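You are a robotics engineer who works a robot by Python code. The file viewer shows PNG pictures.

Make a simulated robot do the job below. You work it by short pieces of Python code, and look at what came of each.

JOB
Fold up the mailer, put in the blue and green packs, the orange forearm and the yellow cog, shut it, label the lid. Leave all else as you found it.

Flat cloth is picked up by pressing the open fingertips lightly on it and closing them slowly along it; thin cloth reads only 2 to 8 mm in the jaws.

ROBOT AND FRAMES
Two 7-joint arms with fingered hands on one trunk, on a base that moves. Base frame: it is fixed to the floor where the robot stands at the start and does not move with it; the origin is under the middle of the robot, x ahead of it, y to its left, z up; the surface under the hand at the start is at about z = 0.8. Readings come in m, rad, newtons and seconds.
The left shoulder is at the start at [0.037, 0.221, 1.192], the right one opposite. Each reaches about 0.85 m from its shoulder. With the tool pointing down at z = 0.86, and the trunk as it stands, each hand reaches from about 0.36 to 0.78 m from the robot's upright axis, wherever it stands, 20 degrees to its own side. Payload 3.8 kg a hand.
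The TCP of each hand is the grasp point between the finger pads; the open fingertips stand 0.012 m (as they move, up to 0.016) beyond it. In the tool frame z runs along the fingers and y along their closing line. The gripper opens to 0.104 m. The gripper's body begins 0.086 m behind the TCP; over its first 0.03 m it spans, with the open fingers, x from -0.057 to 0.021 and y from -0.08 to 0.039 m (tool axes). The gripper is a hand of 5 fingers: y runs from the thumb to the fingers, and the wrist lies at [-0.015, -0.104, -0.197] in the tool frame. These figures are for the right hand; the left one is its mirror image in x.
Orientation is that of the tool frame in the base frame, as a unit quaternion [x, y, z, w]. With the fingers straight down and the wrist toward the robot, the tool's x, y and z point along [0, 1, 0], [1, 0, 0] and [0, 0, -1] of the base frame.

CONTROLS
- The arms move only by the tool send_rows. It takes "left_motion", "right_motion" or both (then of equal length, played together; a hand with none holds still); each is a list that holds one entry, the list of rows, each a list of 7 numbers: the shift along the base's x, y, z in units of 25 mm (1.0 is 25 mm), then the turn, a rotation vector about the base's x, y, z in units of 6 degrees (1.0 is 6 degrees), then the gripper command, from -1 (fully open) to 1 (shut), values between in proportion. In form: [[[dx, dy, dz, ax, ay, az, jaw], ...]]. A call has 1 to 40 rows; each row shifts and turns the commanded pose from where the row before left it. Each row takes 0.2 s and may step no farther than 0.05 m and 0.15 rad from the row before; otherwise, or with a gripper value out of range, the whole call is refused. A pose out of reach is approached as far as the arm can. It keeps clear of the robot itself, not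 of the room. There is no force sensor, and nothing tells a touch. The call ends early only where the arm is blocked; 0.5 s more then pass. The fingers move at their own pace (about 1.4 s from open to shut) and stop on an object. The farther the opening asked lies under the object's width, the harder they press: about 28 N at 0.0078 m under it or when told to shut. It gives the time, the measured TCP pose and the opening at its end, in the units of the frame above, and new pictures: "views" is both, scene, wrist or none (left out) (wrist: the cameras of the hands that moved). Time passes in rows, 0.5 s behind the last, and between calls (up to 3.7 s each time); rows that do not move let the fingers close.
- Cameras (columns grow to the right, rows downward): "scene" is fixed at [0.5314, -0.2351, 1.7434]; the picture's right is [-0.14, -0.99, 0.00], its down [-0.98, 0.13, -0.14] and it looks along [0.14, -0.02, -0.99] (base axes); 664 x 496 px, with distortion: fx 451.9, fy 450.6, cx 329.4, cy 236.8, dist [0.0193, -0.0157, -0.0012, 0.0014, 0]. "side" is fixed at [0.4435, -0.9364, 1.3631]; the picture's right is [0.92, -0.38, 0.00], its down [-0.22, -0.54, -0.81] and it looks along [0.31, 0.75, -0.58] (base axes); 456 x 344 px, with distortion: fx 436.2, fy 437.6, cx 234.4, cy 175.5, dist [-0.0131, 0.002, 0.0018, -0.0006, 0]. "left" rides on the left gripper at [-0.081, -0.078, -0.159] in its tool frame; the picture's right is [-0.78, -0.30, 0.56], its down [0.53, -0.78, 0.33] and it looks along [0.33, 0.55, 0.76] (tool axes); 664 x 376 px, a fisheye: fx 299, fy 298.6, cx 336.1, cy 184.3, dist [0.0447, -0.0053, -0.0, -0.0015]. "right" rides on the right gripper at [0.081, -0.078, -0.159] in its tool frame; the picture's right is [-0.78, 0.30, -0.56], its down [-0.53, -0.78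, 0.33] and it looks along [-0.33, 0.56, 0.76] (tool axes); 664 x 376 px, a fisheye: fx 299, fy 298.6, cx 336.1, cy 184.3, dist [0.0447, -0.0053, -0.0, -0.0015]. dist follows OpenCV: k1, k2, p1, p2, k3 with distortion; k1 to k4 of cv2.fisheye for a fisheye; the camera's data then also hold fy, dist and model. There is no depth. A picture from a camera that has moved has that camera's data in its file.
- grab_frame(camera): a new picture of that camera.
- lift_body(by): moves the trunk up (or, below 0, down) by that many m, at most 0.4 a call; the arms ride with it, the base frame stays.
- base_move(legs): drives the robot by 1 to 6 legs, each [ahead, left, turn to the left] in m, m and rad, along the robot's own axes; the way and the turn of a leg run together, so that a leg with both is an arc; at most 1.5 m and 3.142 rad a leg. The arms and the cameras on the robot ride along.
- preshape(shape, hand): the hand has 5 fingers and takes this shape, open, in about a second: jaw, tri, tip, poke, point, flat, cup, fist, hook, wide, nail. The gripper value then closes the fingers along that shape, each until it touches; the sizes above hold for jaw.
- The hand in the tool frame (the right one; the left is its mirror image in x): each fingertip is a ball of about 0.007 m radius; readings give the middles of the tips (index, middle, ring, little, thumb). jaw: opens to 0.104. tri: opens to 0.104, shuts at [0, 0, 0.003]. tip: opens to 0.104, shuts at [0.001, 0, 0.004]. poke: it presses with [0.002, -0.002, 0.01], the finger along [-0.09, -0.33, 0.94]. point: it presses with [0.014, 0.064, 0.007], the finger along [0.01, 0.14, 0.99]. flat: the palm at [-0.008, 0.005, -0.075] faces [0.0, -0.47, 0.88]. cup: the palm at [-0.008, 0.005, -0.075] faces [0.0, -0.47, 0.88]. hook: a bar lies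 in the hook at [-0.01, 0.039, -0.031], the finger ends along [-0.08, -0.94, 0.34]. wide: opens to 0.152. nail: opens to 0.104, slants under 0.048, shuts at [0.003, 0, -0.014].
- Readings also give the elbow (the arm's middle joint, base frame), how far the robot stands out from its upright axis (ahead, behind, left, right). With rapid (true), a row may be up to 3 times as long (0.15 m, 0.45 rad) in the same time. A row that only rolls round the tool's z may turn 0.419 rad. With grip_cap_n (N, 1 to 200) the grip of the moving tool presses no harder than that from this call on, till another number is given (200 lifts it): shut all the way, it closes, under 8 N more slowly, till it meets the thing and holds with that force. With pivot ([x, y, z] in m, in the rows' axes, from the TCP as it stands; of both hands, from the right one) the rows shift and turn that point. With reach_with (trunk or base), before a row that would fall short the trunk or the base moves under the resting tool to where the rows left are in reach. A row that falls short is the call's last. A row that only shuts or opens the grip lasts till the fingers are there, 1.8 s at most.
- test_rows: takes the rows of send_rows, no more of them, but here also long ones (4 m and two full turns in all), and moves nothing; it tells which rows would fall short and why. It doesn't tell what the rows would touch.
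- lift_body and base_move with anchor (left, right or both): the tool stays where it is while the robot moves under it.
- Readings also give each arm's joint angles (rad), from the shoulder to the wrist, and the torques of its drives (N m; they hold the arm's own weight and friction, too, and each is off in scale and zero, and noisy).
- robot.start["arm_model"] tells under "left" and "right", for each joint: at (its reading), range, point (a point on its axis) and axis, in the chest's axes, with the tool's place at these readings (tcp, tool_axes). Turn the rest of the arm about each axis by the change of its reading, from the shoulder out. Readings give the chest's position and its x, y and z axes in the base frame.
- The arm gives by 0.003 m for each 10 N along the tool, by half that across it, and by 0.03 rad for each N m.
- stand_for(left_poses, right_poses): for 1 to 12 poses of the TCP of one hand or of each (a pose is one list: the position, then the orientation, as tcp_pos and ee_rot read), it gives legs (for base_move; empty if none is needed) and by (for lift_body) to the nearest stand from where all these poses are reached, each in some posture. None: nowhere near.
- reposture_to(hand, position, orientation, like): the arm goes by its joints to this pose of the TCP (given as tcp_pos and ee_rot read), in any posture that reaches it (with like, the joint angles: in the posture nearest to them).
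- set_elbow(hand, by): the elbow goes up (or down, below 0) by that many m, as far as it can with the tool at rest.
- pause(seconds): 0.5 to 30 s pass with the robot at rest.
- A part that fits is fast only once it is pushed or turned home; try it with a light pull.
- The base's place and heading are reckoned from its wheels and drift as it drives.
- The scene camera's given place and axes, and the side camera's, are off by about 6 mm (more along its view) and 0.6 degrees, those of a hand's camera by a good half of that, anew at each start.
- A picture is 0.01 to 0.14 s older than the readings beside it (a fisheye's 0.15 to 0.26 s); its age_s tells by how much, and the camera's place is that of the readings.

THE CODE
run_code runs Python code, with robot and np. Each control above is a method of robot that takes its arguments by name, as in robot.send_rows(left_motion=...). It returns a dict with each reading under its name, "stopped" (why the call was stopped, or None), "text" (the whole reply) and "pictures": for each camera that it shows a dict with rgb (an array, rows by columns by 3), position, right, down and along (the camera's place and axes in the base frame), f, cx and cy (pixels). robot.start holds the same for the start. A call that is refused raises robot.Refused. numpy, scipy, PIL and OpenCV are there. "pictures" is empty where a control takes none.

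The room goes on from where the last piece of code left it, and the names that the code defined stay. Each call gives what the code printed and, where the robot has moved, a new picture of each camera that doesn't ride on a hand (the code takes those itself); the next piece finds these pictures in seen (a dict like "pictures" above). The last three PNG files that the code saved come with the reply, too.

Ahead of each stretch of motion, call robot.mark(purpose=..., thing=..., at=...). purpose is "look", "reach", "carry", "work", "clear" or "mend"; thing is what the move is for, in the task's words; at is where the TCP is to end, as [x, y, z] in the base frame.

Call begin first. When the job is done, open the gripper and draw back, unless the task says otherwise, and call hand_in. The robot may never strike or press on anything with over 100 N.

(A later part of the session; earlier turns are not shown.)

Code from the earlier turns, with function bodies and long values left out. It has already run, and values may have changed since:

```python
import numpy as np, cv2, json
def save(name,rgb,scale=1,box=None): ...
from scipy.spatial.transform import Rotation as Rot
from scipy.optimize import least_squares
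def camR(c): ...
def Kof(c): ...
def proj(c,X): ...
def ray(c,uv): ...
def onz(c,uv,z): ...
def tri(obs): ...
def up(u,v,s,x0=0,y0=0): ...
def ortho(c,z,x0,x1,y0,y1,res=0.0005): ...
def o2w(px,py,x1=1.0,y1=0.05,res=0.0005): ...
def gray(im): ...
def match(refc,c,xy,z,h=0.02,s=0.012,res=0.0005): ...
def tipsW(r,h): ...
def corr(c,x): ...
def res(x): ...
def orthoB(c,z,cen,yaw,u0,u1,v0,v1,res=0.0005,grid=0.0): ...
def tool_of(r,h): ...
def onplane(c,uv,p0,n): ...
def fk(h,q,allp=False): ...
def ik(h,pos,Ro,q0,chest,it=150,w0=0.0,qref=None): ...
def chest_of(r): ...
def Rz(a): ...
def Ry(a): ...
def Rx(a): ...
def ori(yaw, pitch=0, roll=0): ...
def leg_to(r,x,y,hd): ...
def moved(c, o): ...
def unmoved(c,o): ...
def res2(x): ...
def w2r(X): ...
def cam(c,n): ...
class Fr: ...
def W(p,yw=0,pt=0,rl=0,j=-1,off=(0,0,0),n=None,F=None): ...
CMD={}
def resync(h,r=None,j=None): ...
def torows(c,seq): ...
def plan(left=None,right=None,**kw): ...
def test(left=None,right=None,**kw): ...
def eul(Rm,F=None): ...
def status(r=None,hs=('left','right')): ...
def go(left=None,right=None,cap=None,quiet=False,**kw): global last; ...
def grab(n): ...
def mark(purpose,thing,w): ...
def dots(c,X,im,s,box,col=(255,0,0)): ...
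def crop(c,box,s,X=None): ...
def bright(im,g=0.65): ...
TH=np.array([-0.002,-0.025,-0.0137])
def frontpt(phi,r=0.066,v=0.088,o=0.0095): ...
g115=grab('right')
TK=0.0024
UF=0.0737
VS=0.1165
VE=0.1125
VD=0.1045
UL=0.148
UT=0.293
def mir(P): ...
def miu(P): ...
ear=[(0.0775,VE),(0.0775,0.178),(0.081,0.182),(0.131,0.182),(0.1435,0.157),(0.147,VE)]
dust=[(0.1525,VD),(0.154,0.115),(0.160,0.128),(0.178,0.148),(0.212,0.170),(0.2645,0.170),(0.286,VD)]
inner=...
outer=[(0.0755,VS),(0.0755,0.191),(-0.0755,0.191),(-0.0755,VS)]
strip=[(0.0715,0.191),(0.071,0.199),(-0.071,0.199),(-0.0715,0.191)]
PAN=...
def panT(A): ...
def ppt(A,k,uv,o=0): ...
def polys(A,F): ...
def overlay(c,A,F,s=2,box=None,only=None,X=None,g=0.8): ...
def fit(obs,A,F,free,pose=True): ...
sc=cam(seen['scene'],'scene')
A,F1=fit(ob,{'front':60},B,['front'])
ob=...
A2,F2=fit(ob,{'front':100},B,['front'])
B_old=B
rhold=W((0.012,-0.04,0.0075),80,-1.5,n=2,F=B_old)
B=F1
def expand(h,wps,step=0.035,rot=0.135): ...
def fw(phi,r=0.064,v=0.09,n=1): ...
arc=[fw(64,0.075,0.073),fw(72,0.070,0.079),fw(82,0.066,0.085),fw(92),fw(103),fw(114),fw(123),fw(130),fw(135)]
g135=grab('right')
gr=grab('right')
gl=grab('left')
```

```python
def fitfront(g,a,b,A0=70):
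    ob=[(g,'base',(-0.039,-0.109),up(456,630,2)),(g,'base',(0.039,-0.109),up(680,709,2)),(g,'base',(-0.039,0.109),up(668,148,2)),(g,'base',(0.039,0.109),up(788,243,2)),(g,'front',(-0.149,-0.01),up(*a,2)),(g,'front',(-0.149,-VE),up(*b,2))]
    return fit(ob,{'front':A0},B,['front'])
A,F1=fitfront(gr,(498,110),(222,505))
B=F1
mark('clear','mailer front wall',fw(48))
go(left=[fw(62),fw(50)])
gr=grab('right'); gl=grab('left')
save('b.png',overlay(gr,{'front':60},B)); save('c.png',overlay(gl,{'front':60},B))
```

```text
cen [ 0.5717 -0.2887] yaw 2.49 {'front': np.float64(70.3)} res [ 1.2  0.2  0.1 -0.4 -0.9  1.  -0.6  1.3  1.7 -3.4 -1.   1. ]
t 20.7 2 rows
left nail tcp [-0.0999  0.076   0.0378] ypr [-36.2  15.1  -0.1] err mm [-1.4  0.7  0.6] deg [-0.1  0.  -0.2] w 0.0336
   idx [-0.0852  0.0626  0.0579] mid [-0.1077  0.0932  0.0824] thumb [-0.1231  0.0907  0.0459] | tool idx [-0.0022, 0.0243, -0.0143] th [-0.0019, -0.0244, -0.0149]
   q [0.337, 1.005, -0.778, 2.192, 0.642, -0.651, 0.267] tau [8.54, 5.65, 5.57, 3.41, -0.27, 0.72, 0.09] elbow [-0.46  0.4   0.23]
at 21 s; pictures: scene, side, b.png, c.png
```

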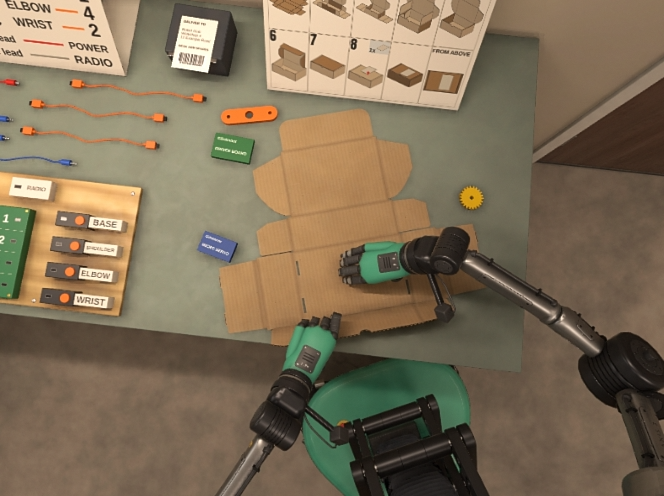

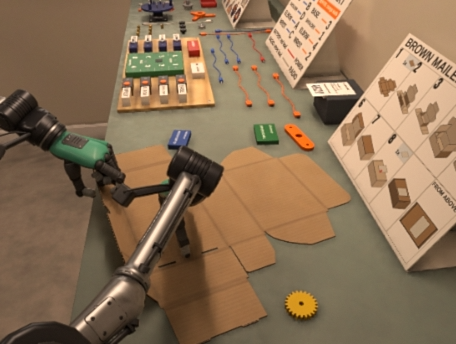

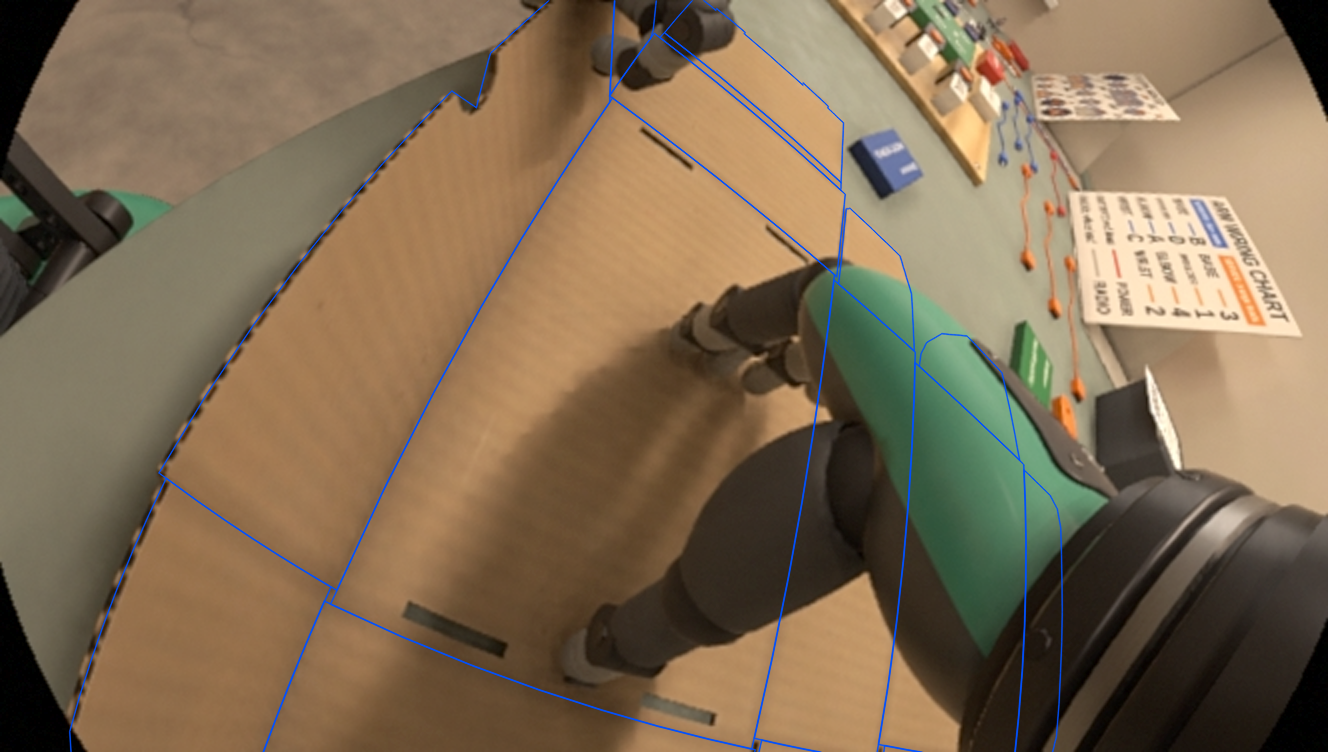

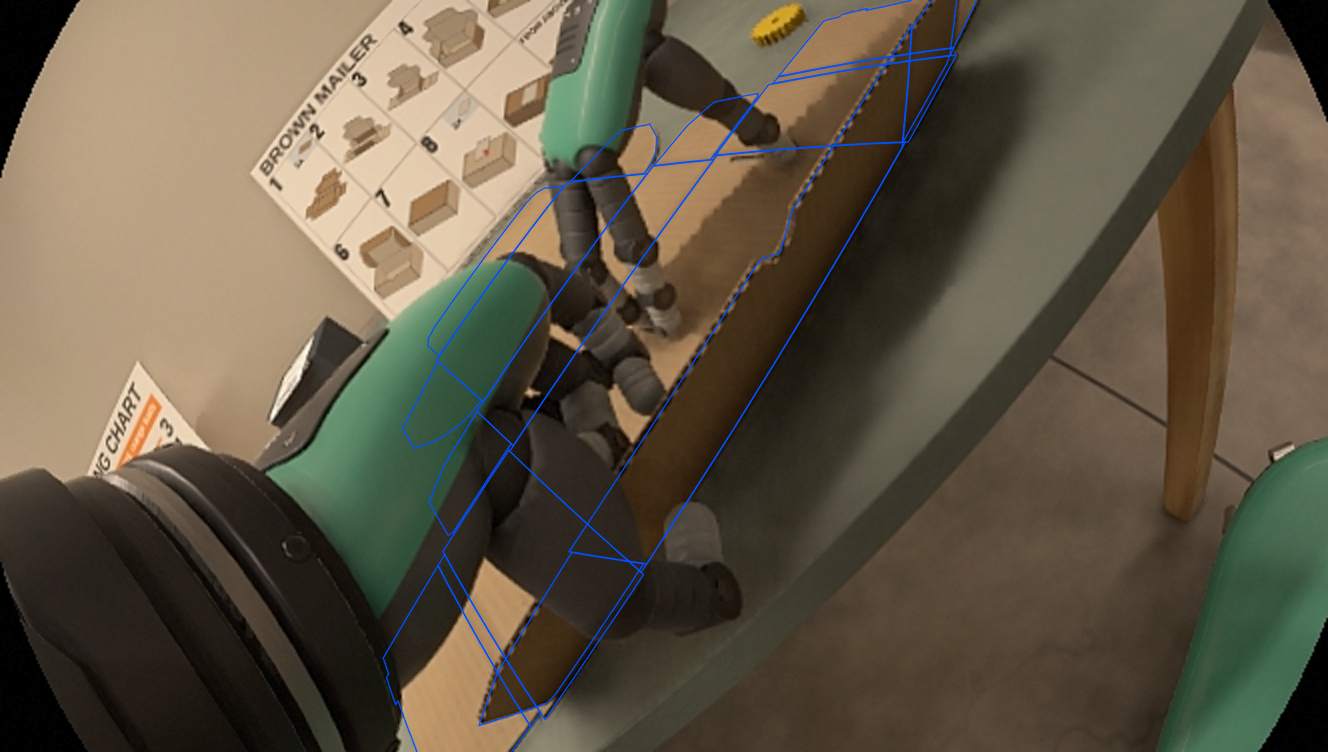

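```python
def pose7(w): return [*map(float,w['p']),*map(float,Rot.from_matrix(w['R']).as_quat())]
IX=np.array([-0.002,0.024,-0.0137])
def tl(h,w):
    c=CMD[h]; mid=dict(p=(c['p']+w['p'])/2+np.array([0,0,0.12]),R=Rot.from_rotvec(Rot.from_matrix(w['R']@c['R'].T).as_rotvec()/2).as_matrix()@c['R'],j=w['j'])
    t=robot.test_rows(**{h+'_motion':[torows(c,[mid,w])]}); return t['text'].split('\n')[0]
for nm,w in [('ear',W((0.105,0.19,0.009),-70,8,off=TH)),('dust-70',W((0.225,0.178,0.009),-70,8,off=TH)),('dust-50',W((0.225,0.178,0.009),-50,8,off=TH)),('dustfar idx',W((0.285,0.125,0.009),0,-8,off=IX)),('tuckside',W((0.31,0.108,0.009),-60,8,off=TH)),('tuck idx',W((0.371,0.05,0.009),0,-8,off=IX))]:
    print(nm,tl('left',w)); print('    ',robot.stand_for(left_poses=[pose7(w)])['text'])
save('a.png',bright(crop(g135,(330,10,470,150),9)))
save('b.png',bright(crop(gr,(20,200,180,376),7)))
```

```text
ear left hand would fall short: row 2 (row 2: the arm is stretched; short by 0.007 m and 0.017 rad; the last pose is in reach with the trunk moved by -0.1 m; with reach_with the robot looks for a place from which the rows are in reach)
     legs: [[0.075, 0.075, 0.0]]
by: -0.1
dust-70 left hand would fall short: row 2 (row 2: the arm is stretched; short by 0.104 m and 0.14 rad; the last pose is in reach with the trunk moved by -0.25 m; with reach_with the robot looks for a place from which the rows are in reach)
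     legs: [[0.075, 0.075, 0.0], [0.0, 0.0, -0.262]]
by: -0.2
dust-50 left hand would fall short: row 2 (row 2: the arm is stretched; short by 0.082 m and 0.052 rad; the last pose is in reach with the trunk moved by -0.25 m; with reach_with the robot looks for a place from which the rows are in reach)
     legs: [[0.075, 0.075, 0.0], [0.0, 0.0, -0.262]]
by: -0.2
dustfar idx left hand would fall short: row 2 (row 2: the arm is stretched; short by 0.074 m and 0.122 rad; the last pose is in reach with the trunk moved by -0.15 m; with reach_with the robot looks for a place from which the rows are in reach)
     legs: [[0.0, 0.0, -0.524]]
by: -0.2
tuckside left hand would fall short: row 2 (row 2: the arm is stretched; short by 0.162 m and 0.14 rad; no clear posture reaches the last pose from here; it does with the base 0.2 m ahead and 0.0 to the left and the trunk moved by -0.15; with reach_with the robot looks for a place from which the rows are in reach)
     legs: [[0.225, 0.15, 0.0], [0.0, 0.0, -0.262]]
by: -0.1
tuck idx left hand would fall short: row 2 (row 2: the arm is stretched; short by 0.155 m and 0.227 rad; no clear posture reaches the last pose from here; it does with the base 0.2 m ahead and 0.0 to the left and the trunk moved by -0.15; with reach_with the robot looks for a place from which the rows are in reach)
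     legs: [[0.15, 0.075, 0.0], [0.0, 0.0, -0.524]]
by: -0.1
at 21 s; pictures: scene, side, a.png, b.png
```

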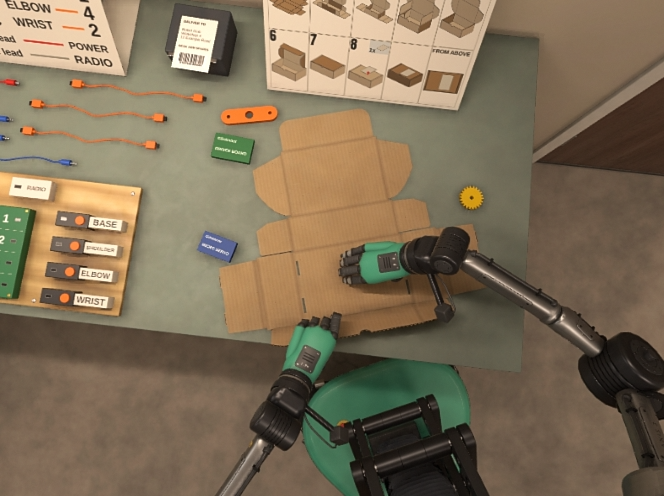

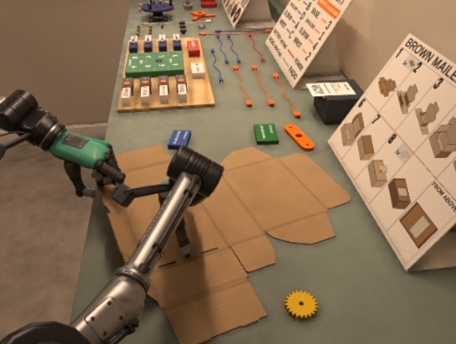

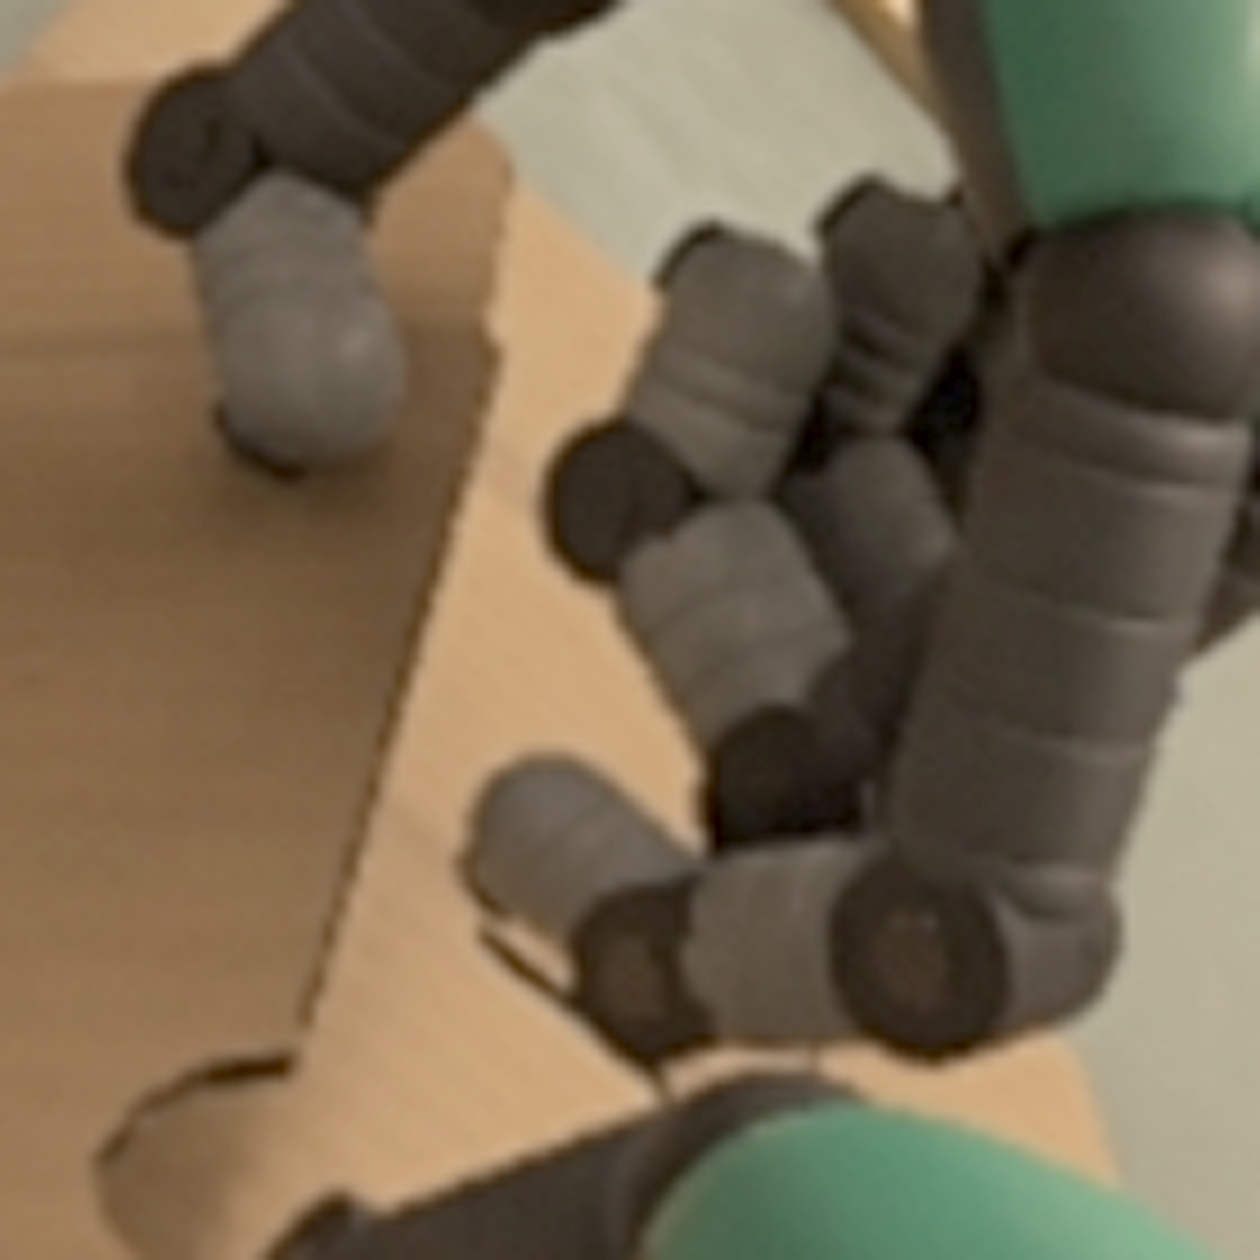

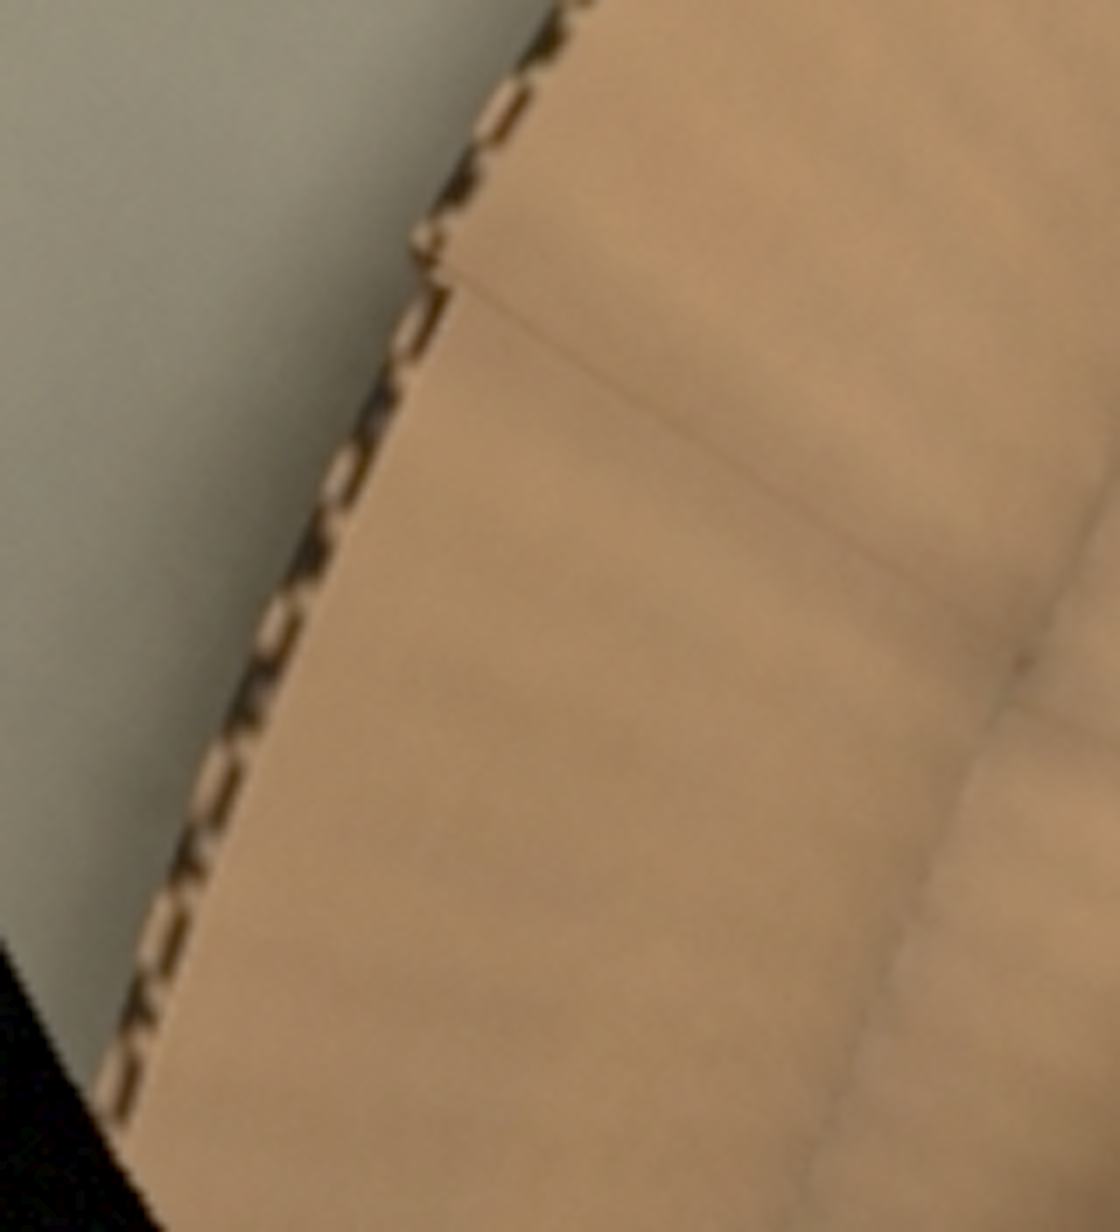

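```python
rh=W((0.040,-0.04,0.0075),87,-1.2,n=2)
mark('work','mailer base',rh)
go(right=[W((0.0,-0.043,0.024),87,-1.2,n=1),W((0.040,-0.04,0.024),87,-1.2,n=2),W((0.040,-0.04,0.016),87,-1.2,n=1),rh])
g=grab('right'); gl=grab('left')
save('a.png',overlay(g,{'front':65},B)); save('b.png',overlay(gl,{'front':65},B))
```

```text
t 22.4 6 rows
right jaw tcp [ 0.0406 -0.0408  0.0158] ypr [86.9  0.1 -0.6] err mm [ 0.6 -0.8  8.3] deg [ 1.3 -0.6 -0.1] w 0.0974
   idx [0.0377 0.0176 0.0126] mid [0.0545 0.0163 0.0131] thumb [ 0.0374 -0.1006  0.015 ] | tool idx [0.006, 0.0582, 0.0033] th [0.0, -0.0599, 0.0007]
   q [0.913, 0.415, -0.908, 1.281, 1.311, -1.159, -0.864] tau [8.52, 1.52, 1.32, 1.55, -0.52, -0.09, -0.08] elbow [-0.21 -0.36  0.22]
at 23 s; pictures: scene, side, a.png, b.png
```

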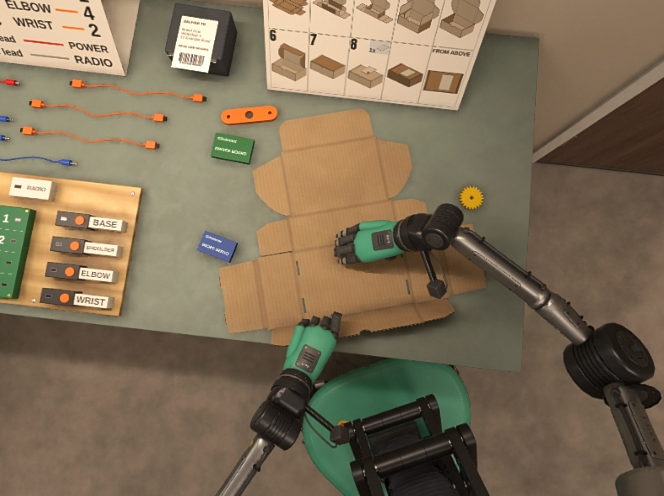

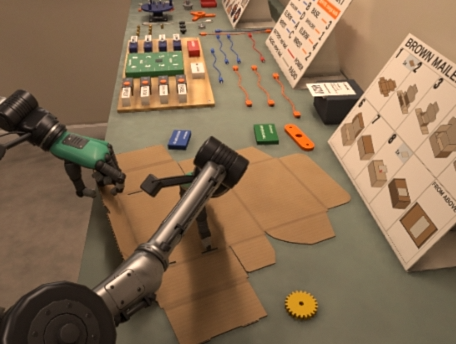

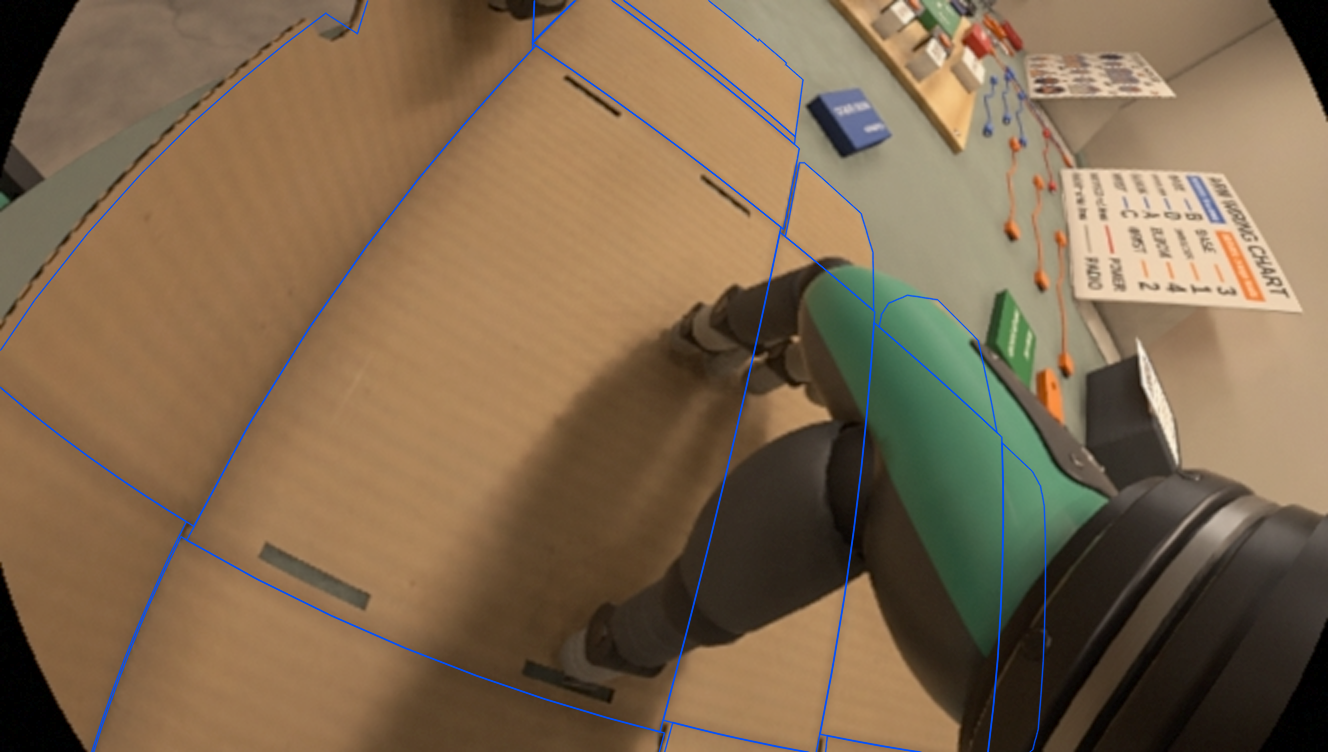

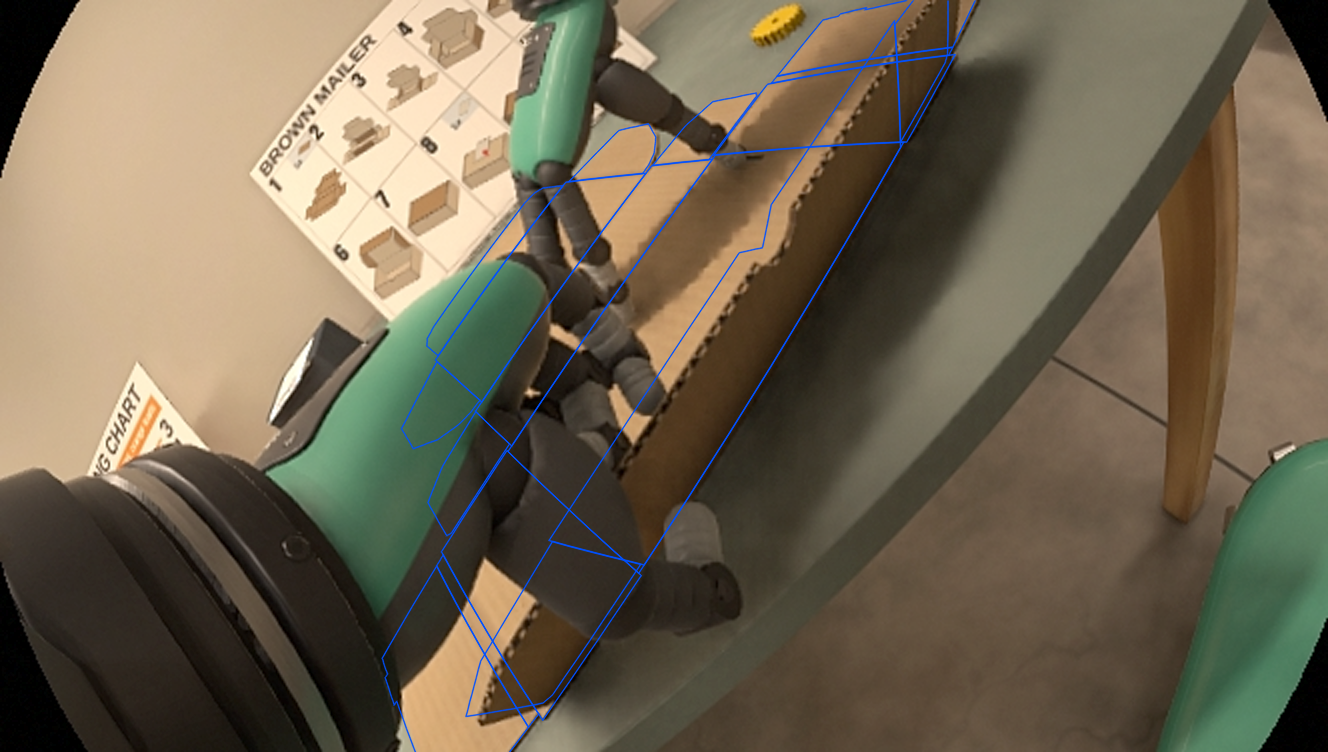

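```python
def fw(phi,r=0.065,v=0.09,n=1): return W(frontpt(phi,r,v),np.interp(phi,[57,100],[-36,-48]),np.interp(phi,[57,90,135],[15,11,6]),j=0.35,off=TH,n=n)
mark('work','mailer front wall',fw(78,0.069))
go(left=[fw(a) for a in (62,76,91,106,121,135,147,156,162)])
g162=grab('right')
go(left=[fw(146),fw(128),fw(110),fw(94,0.067),fw(80,0.069)])
gr=grab('right'); gl=grab('left')
save('a.png',overlay(g162,{'front':162},B)); save('b.png',overlay(gr,{'front':80},B)); save('c.png',overlay(gl,{'front':80},B))
```

```text
t 24.8 9 rows
left nail tcp [0.003  0.0707 0.0293] ypr [-48.2   6.2   0.2] err mm [-1.3 -1.1 10.2] deg [ 0.  -0.3 -0.2] w 0.0344
   idx [0.0164 0.0523 0.0461] mid [0.0035 0.0837 0.076 ] thumb [-0.0153  0.0876  0.0456] | tool idx [-0.0022, 0.0243, -0.0143] th [-0.0023, -0.0229, -0.0189]
   q [0.791, 0.709, -0.955, 1.674, 1.148, -0.866, -0.293] tau [8.59, 4.42, 3.16, -1.84, -1.55, 1.02, -0.26] elbow [-0.35  0.34  0.22]
t 26.4 5 rows
left nail tcp [-0.0735  0.0704  0.0581] ypr [-42.4  12.3   0.2] err mm [-0.  -2.7 -1.1] deg [ 0.1 -0.2  0. ] w 0.0343
   idx [-0.0597  0.0547  0.0772] mid [-0.078   0.0866  0.1035] thumb [-0.0951  0.0874  0.0673] | tool idx [-0.0022, 0.0243, -0.0143] th [-0.0019, -0.0249, -0.0148]
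   q [0.555, 0.969, -0.86, 2.101, 0.916, -0.737, 0.054] tau [10.13, 5.15, 6.97, 3.23, -0.15, 0.86, 0.11] elbow [-0.42  0.39  0.24]
at 26 s; pictures: scene, side, a.png, b.png, c.png
```

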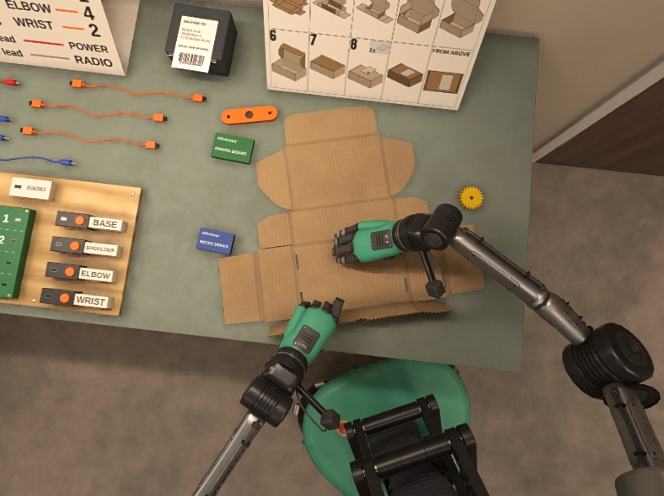

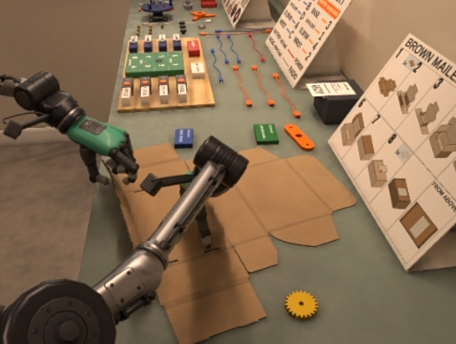

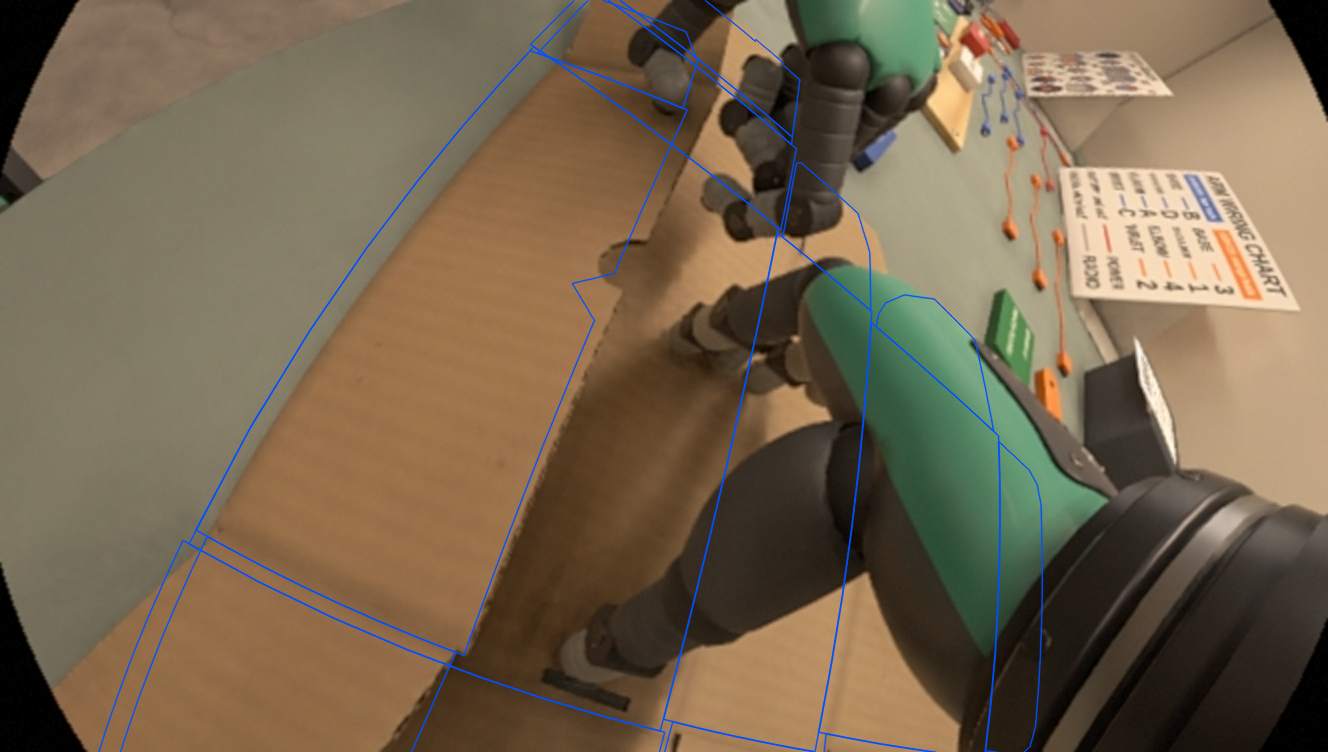

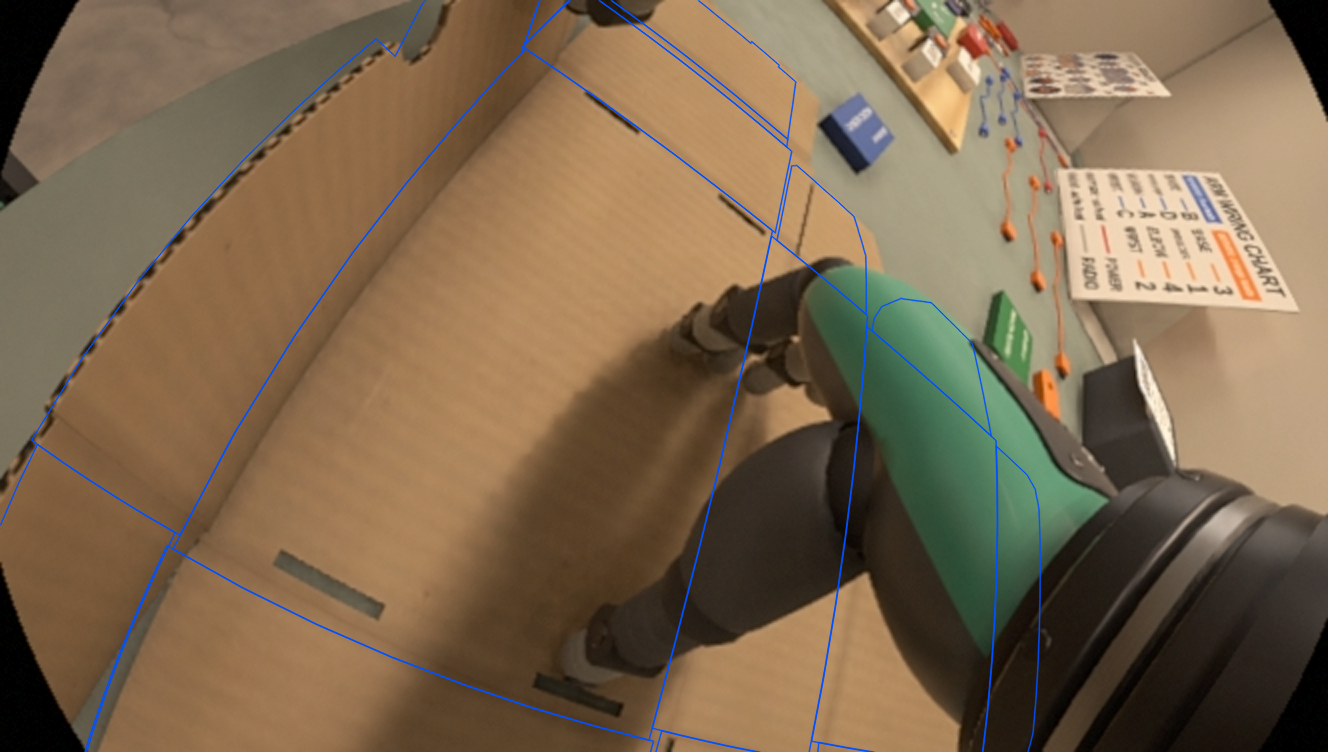

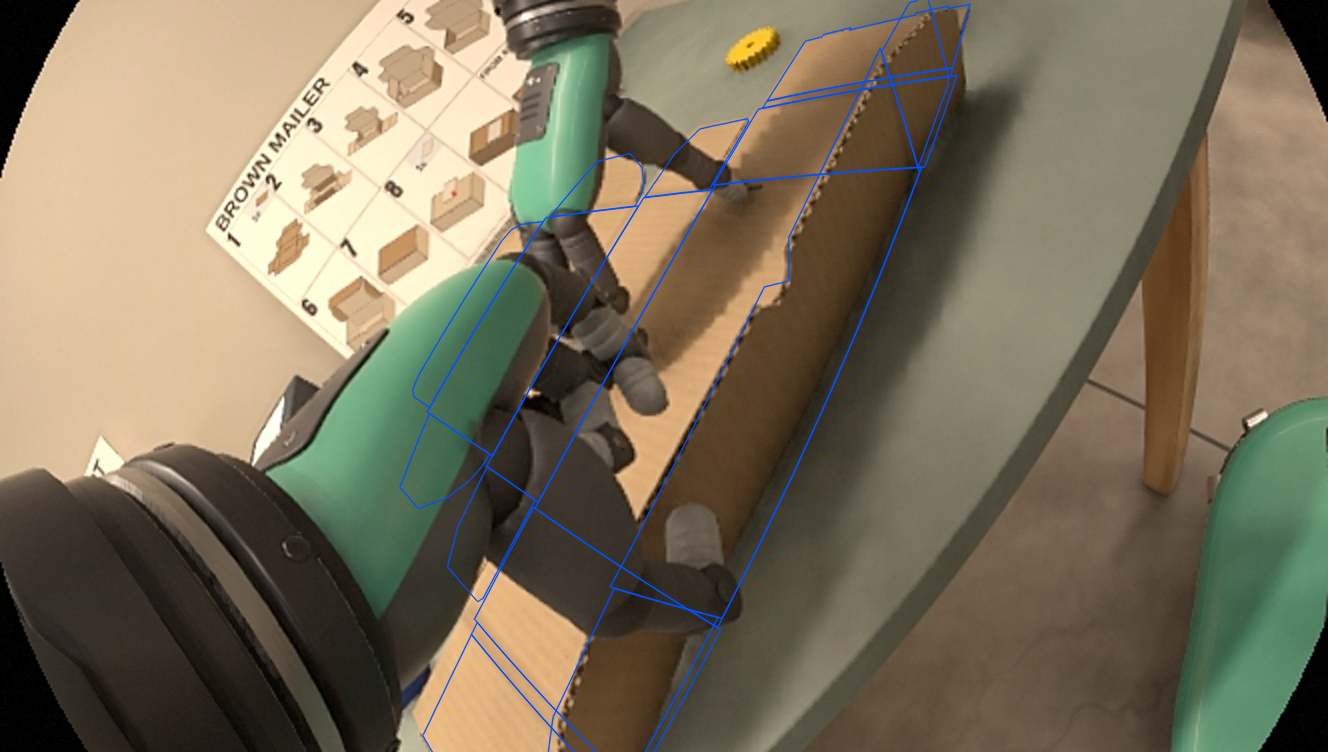

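```python
ob=[(gr,'base',(-0.039,-0.109),up(329,584,2)),(gr,'base',(0.039,-0.109),up(578,694,2)),(gr,'base',(-0.039,0.109),up(612,112,2)),(gr,'base',(0.039,0.109),up(743,215,2)),(gr,'front',(-0.149,-0.01),up(389,45,2)),(gr,'front',(-0.149,-VE),up(48,412,2)),(gr,'base',(-UF,-VS),up(195,548,2))]
A,F1=fit(ob,{'front':70},B,['front'])
ob=[(g162,'base',(0.039,-0.109),up(585,690,2)),(g162,'front',(-0.149,-0.01),up(622,290,2)),(g162,'front',(-0.149,0.01),up(648,241,2)),(g162,'front',(-0.149,-VE),up(460,650,2)),(g162,'front',(-0.076,-VE),up(218,528,2)),(g162,'efL',(-0.1435,0.157),up(722,75,2))]
A2,F2=fit(ob,{'front':140},F1,['front','efL'],pose=False)
sc=cam(seen['scene'],'scene')
save('a.png',overlay(g162,A2,F1)); save('b.png',overlay(sc,A,F1,4,(190,90,510,390)));save('c.png',overlay(gl,A,F1))
```

```text
cen [ 0.5816 -0.287 ] yaw 0.5 {'front': np.float64(74.4)} res [-0.1  1.7 -0.1  0.7 -1.6  1.1 -2.3  0.2  2.4 -2.5 -1.4  0.1  2.  -0.8]
cen [ 0.5816 -0.287 ] yaw 0.5 {'front': np.float64(144.3), 'efL': np.float64(22.9)} res [ 2.8 -1.5  3.  -2.5  0.6 -1.3  6.8 -0.7  5.   1.4  2.6  0.4]
at 26 s; pictures: a.png, b.png, c.png
```

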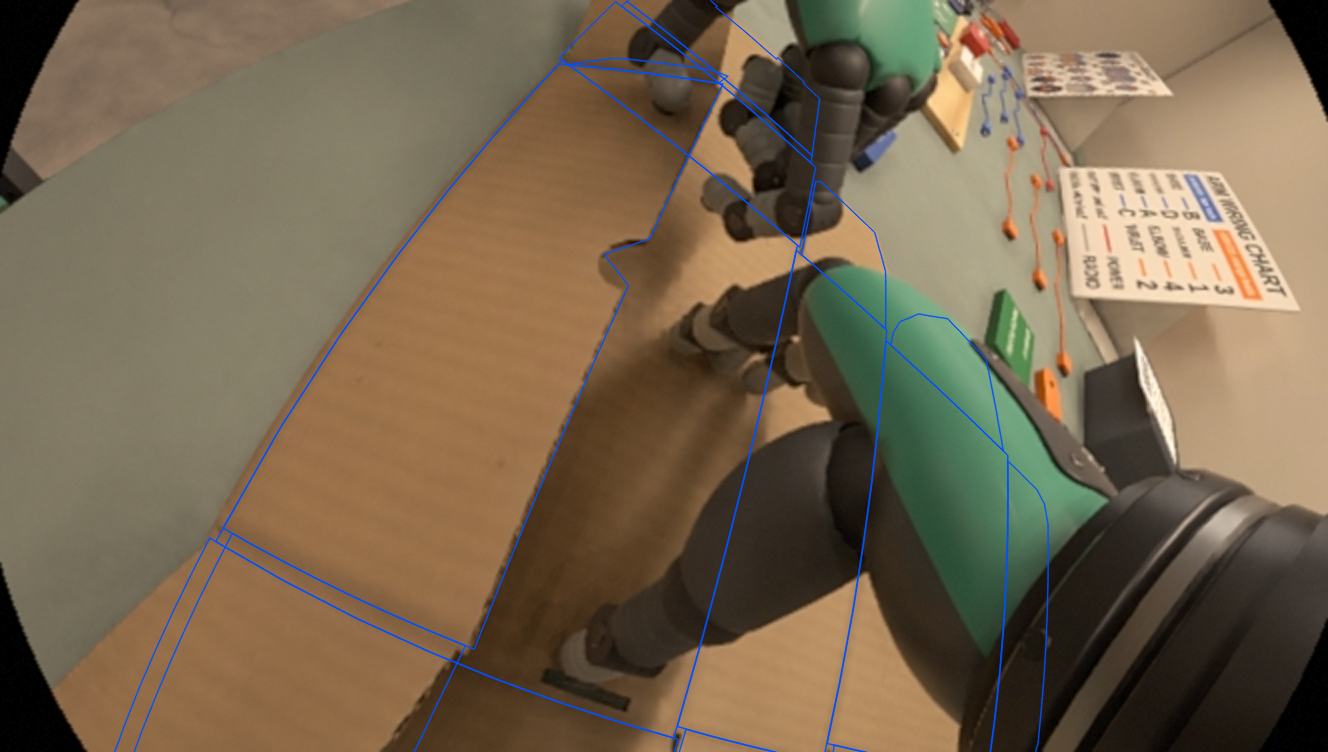

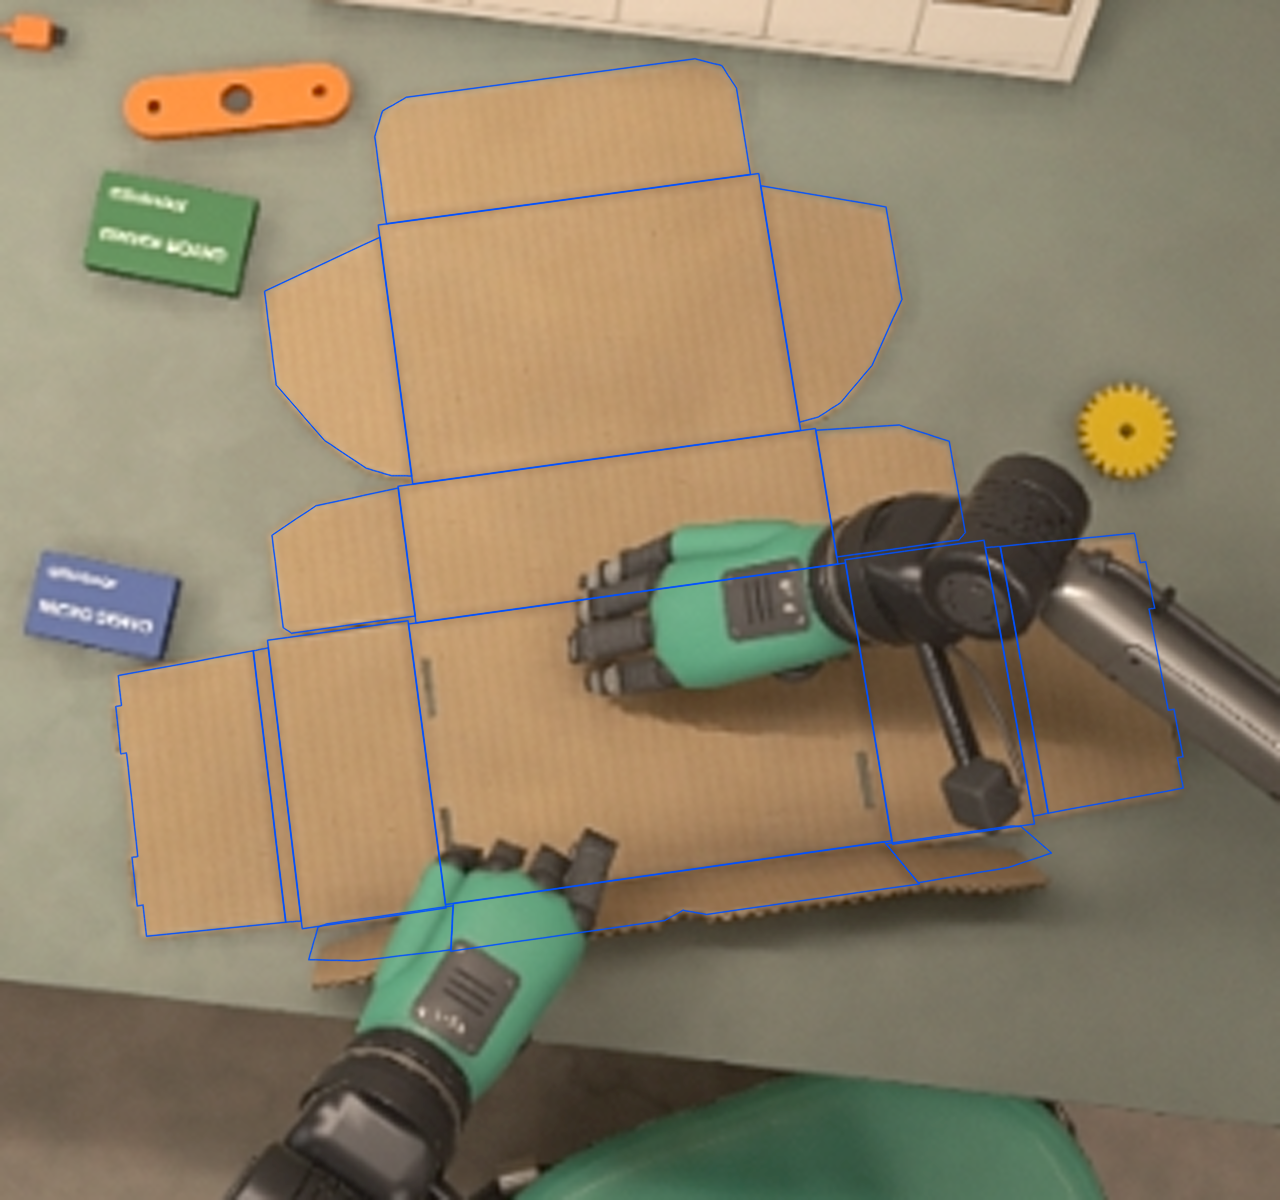

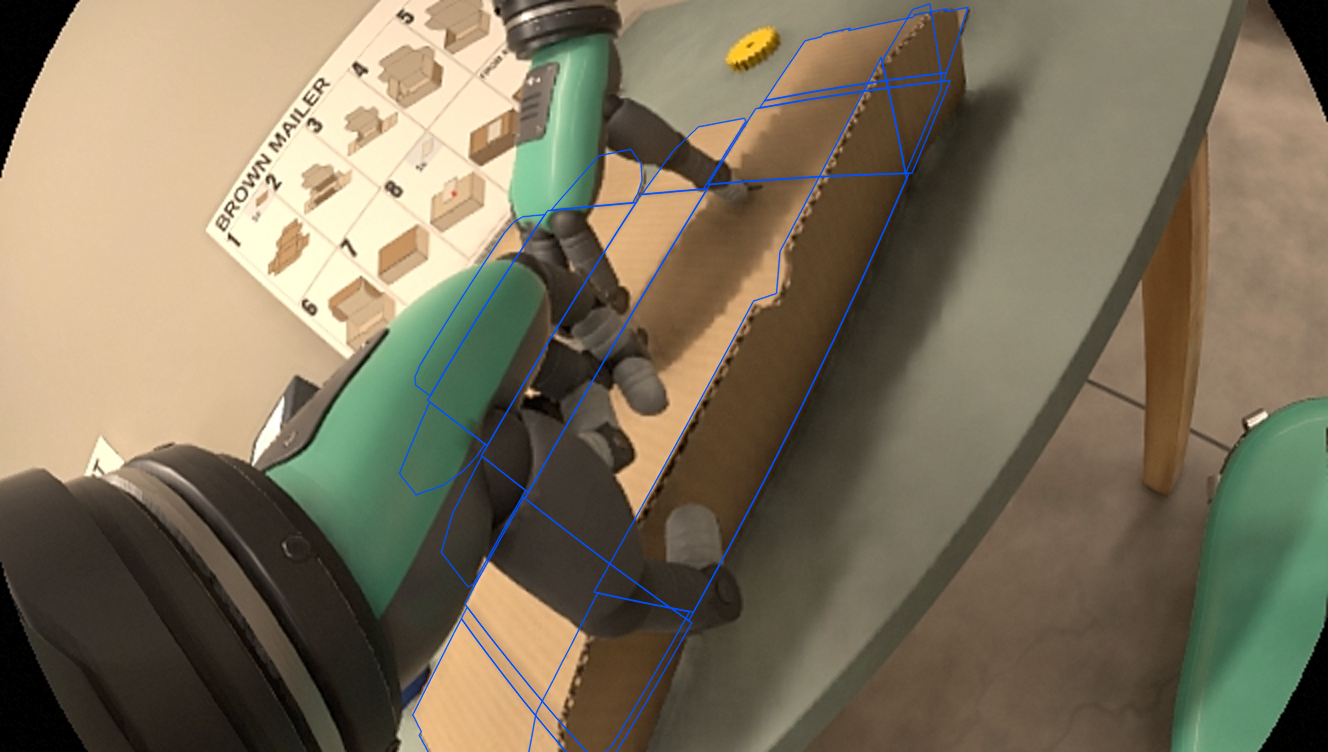

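```python
B=F1
def edge_dist(c,A,F,k,a,b,px):
    Q=F.w(np.array([ppt(A,k,np.array(a)+(np.array(b)-np.array(a))*t) for t in np.linspace(-0.1,1.1,300)]))
    return np.linalg.norm(proj(c,Q)-np.array(px),axis=1).min()
for d in range(0,-50,-5):
    A2={'front':144,'efR':d,'efL':d}
    print(d,round(edge_dist(g162,A2,B,'efR',(-0.0775,-VE),(-0.0775,-0.178),up(55,685,2)),1),round(edge_dist(g162,A2,B,'efR',(-0.147,-VE),(-0.1435,-0.157),up(388,750,2)),1),round(edge_dist(g162,A2,B,'efL',(-0.147,VE),(-0.1435,0.157),up(729,30,2)),1))
ob=[(sc,'efR',(-0.131,-0.182),up(1046,884,4,190,90)),(sc,'efL',(-0.131,0.182),up(315,987,4,190,90)),(gl,'efR',(-0.131,-0.182),up(935,10,2)),(gl,'efR',(-0.081,-0.182),up(965,88,2)),(gl,'front',(-0.149,-0.01),up(795,283,2)),(gr,'front',(-0.149,-0.01),up(389,45,2))]
A,_=fit(ob,{'front':73},B,['front','efR','efL'],pose=False)
save('a.png',overlay(g162,{'front':144,'efR':-25,'efL':-25},B))
THr=TH*np.array([-1,1,1]); IXr=IX*np.array([-1,1,1])
for nm,w in [('dust 90',W((0.225,-0.178,0.009),90,8,off=THr)),('dust 70',W((0.225,-0.178,0.009),70,8,off=THr)),('dust rear 60',W((0.19,-0.165,0.009),60,8,off=THr)),('ear',W((0.105,-0.19,0.009),85,8,off=THr))]:
    print(nm,tl('right',w))
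```

```text
0 48.5 11.7 4.0
-5 41.9 9.6 1.7
-10 34.9 7.4 1.0
-15 27.4 5.1 0.3
-20 19.5 2.7 0.2
-25 11.0 0.2 0.7
-30 2.0 2.7 1.1
-35 7.6 5.8 1.6
-40 17.8 9.3 2.0
-45 28.6 13.2 2.3
cen [ 0.5816 -0.287 ] yaw 0.5 {'front': np.float64(72.1), 'efR': np.float64(-6.4), 'efL': np.float64(-10.2)} res [  1.5  -3.    0.   -0.    6.8  -2.2  -4.9  -2.7  -3.9 -15.1  -2.8  -4.3]
dust 90 right hand would fall short: row 2 (row 2: the arm is stretched; short by 0.112 m and 0.052 rad; the last pose is in reach with the trunk moved by -0.25 m; with reach_with the robot looks for a place from which the rows are in reach)
dust 70 right hand would fall short: row 2 (row 2: the arm is stretched; short by 0.075 m and 0.087 rad; the last pose is in reach with the trunk moved by -0.2 m; with reach_with the robot looks for a place from which the rows are in reach)
dust rear 60 every row is in reach
ear every row is in reach
at 26 s; pictures: scene, side, a.png
```

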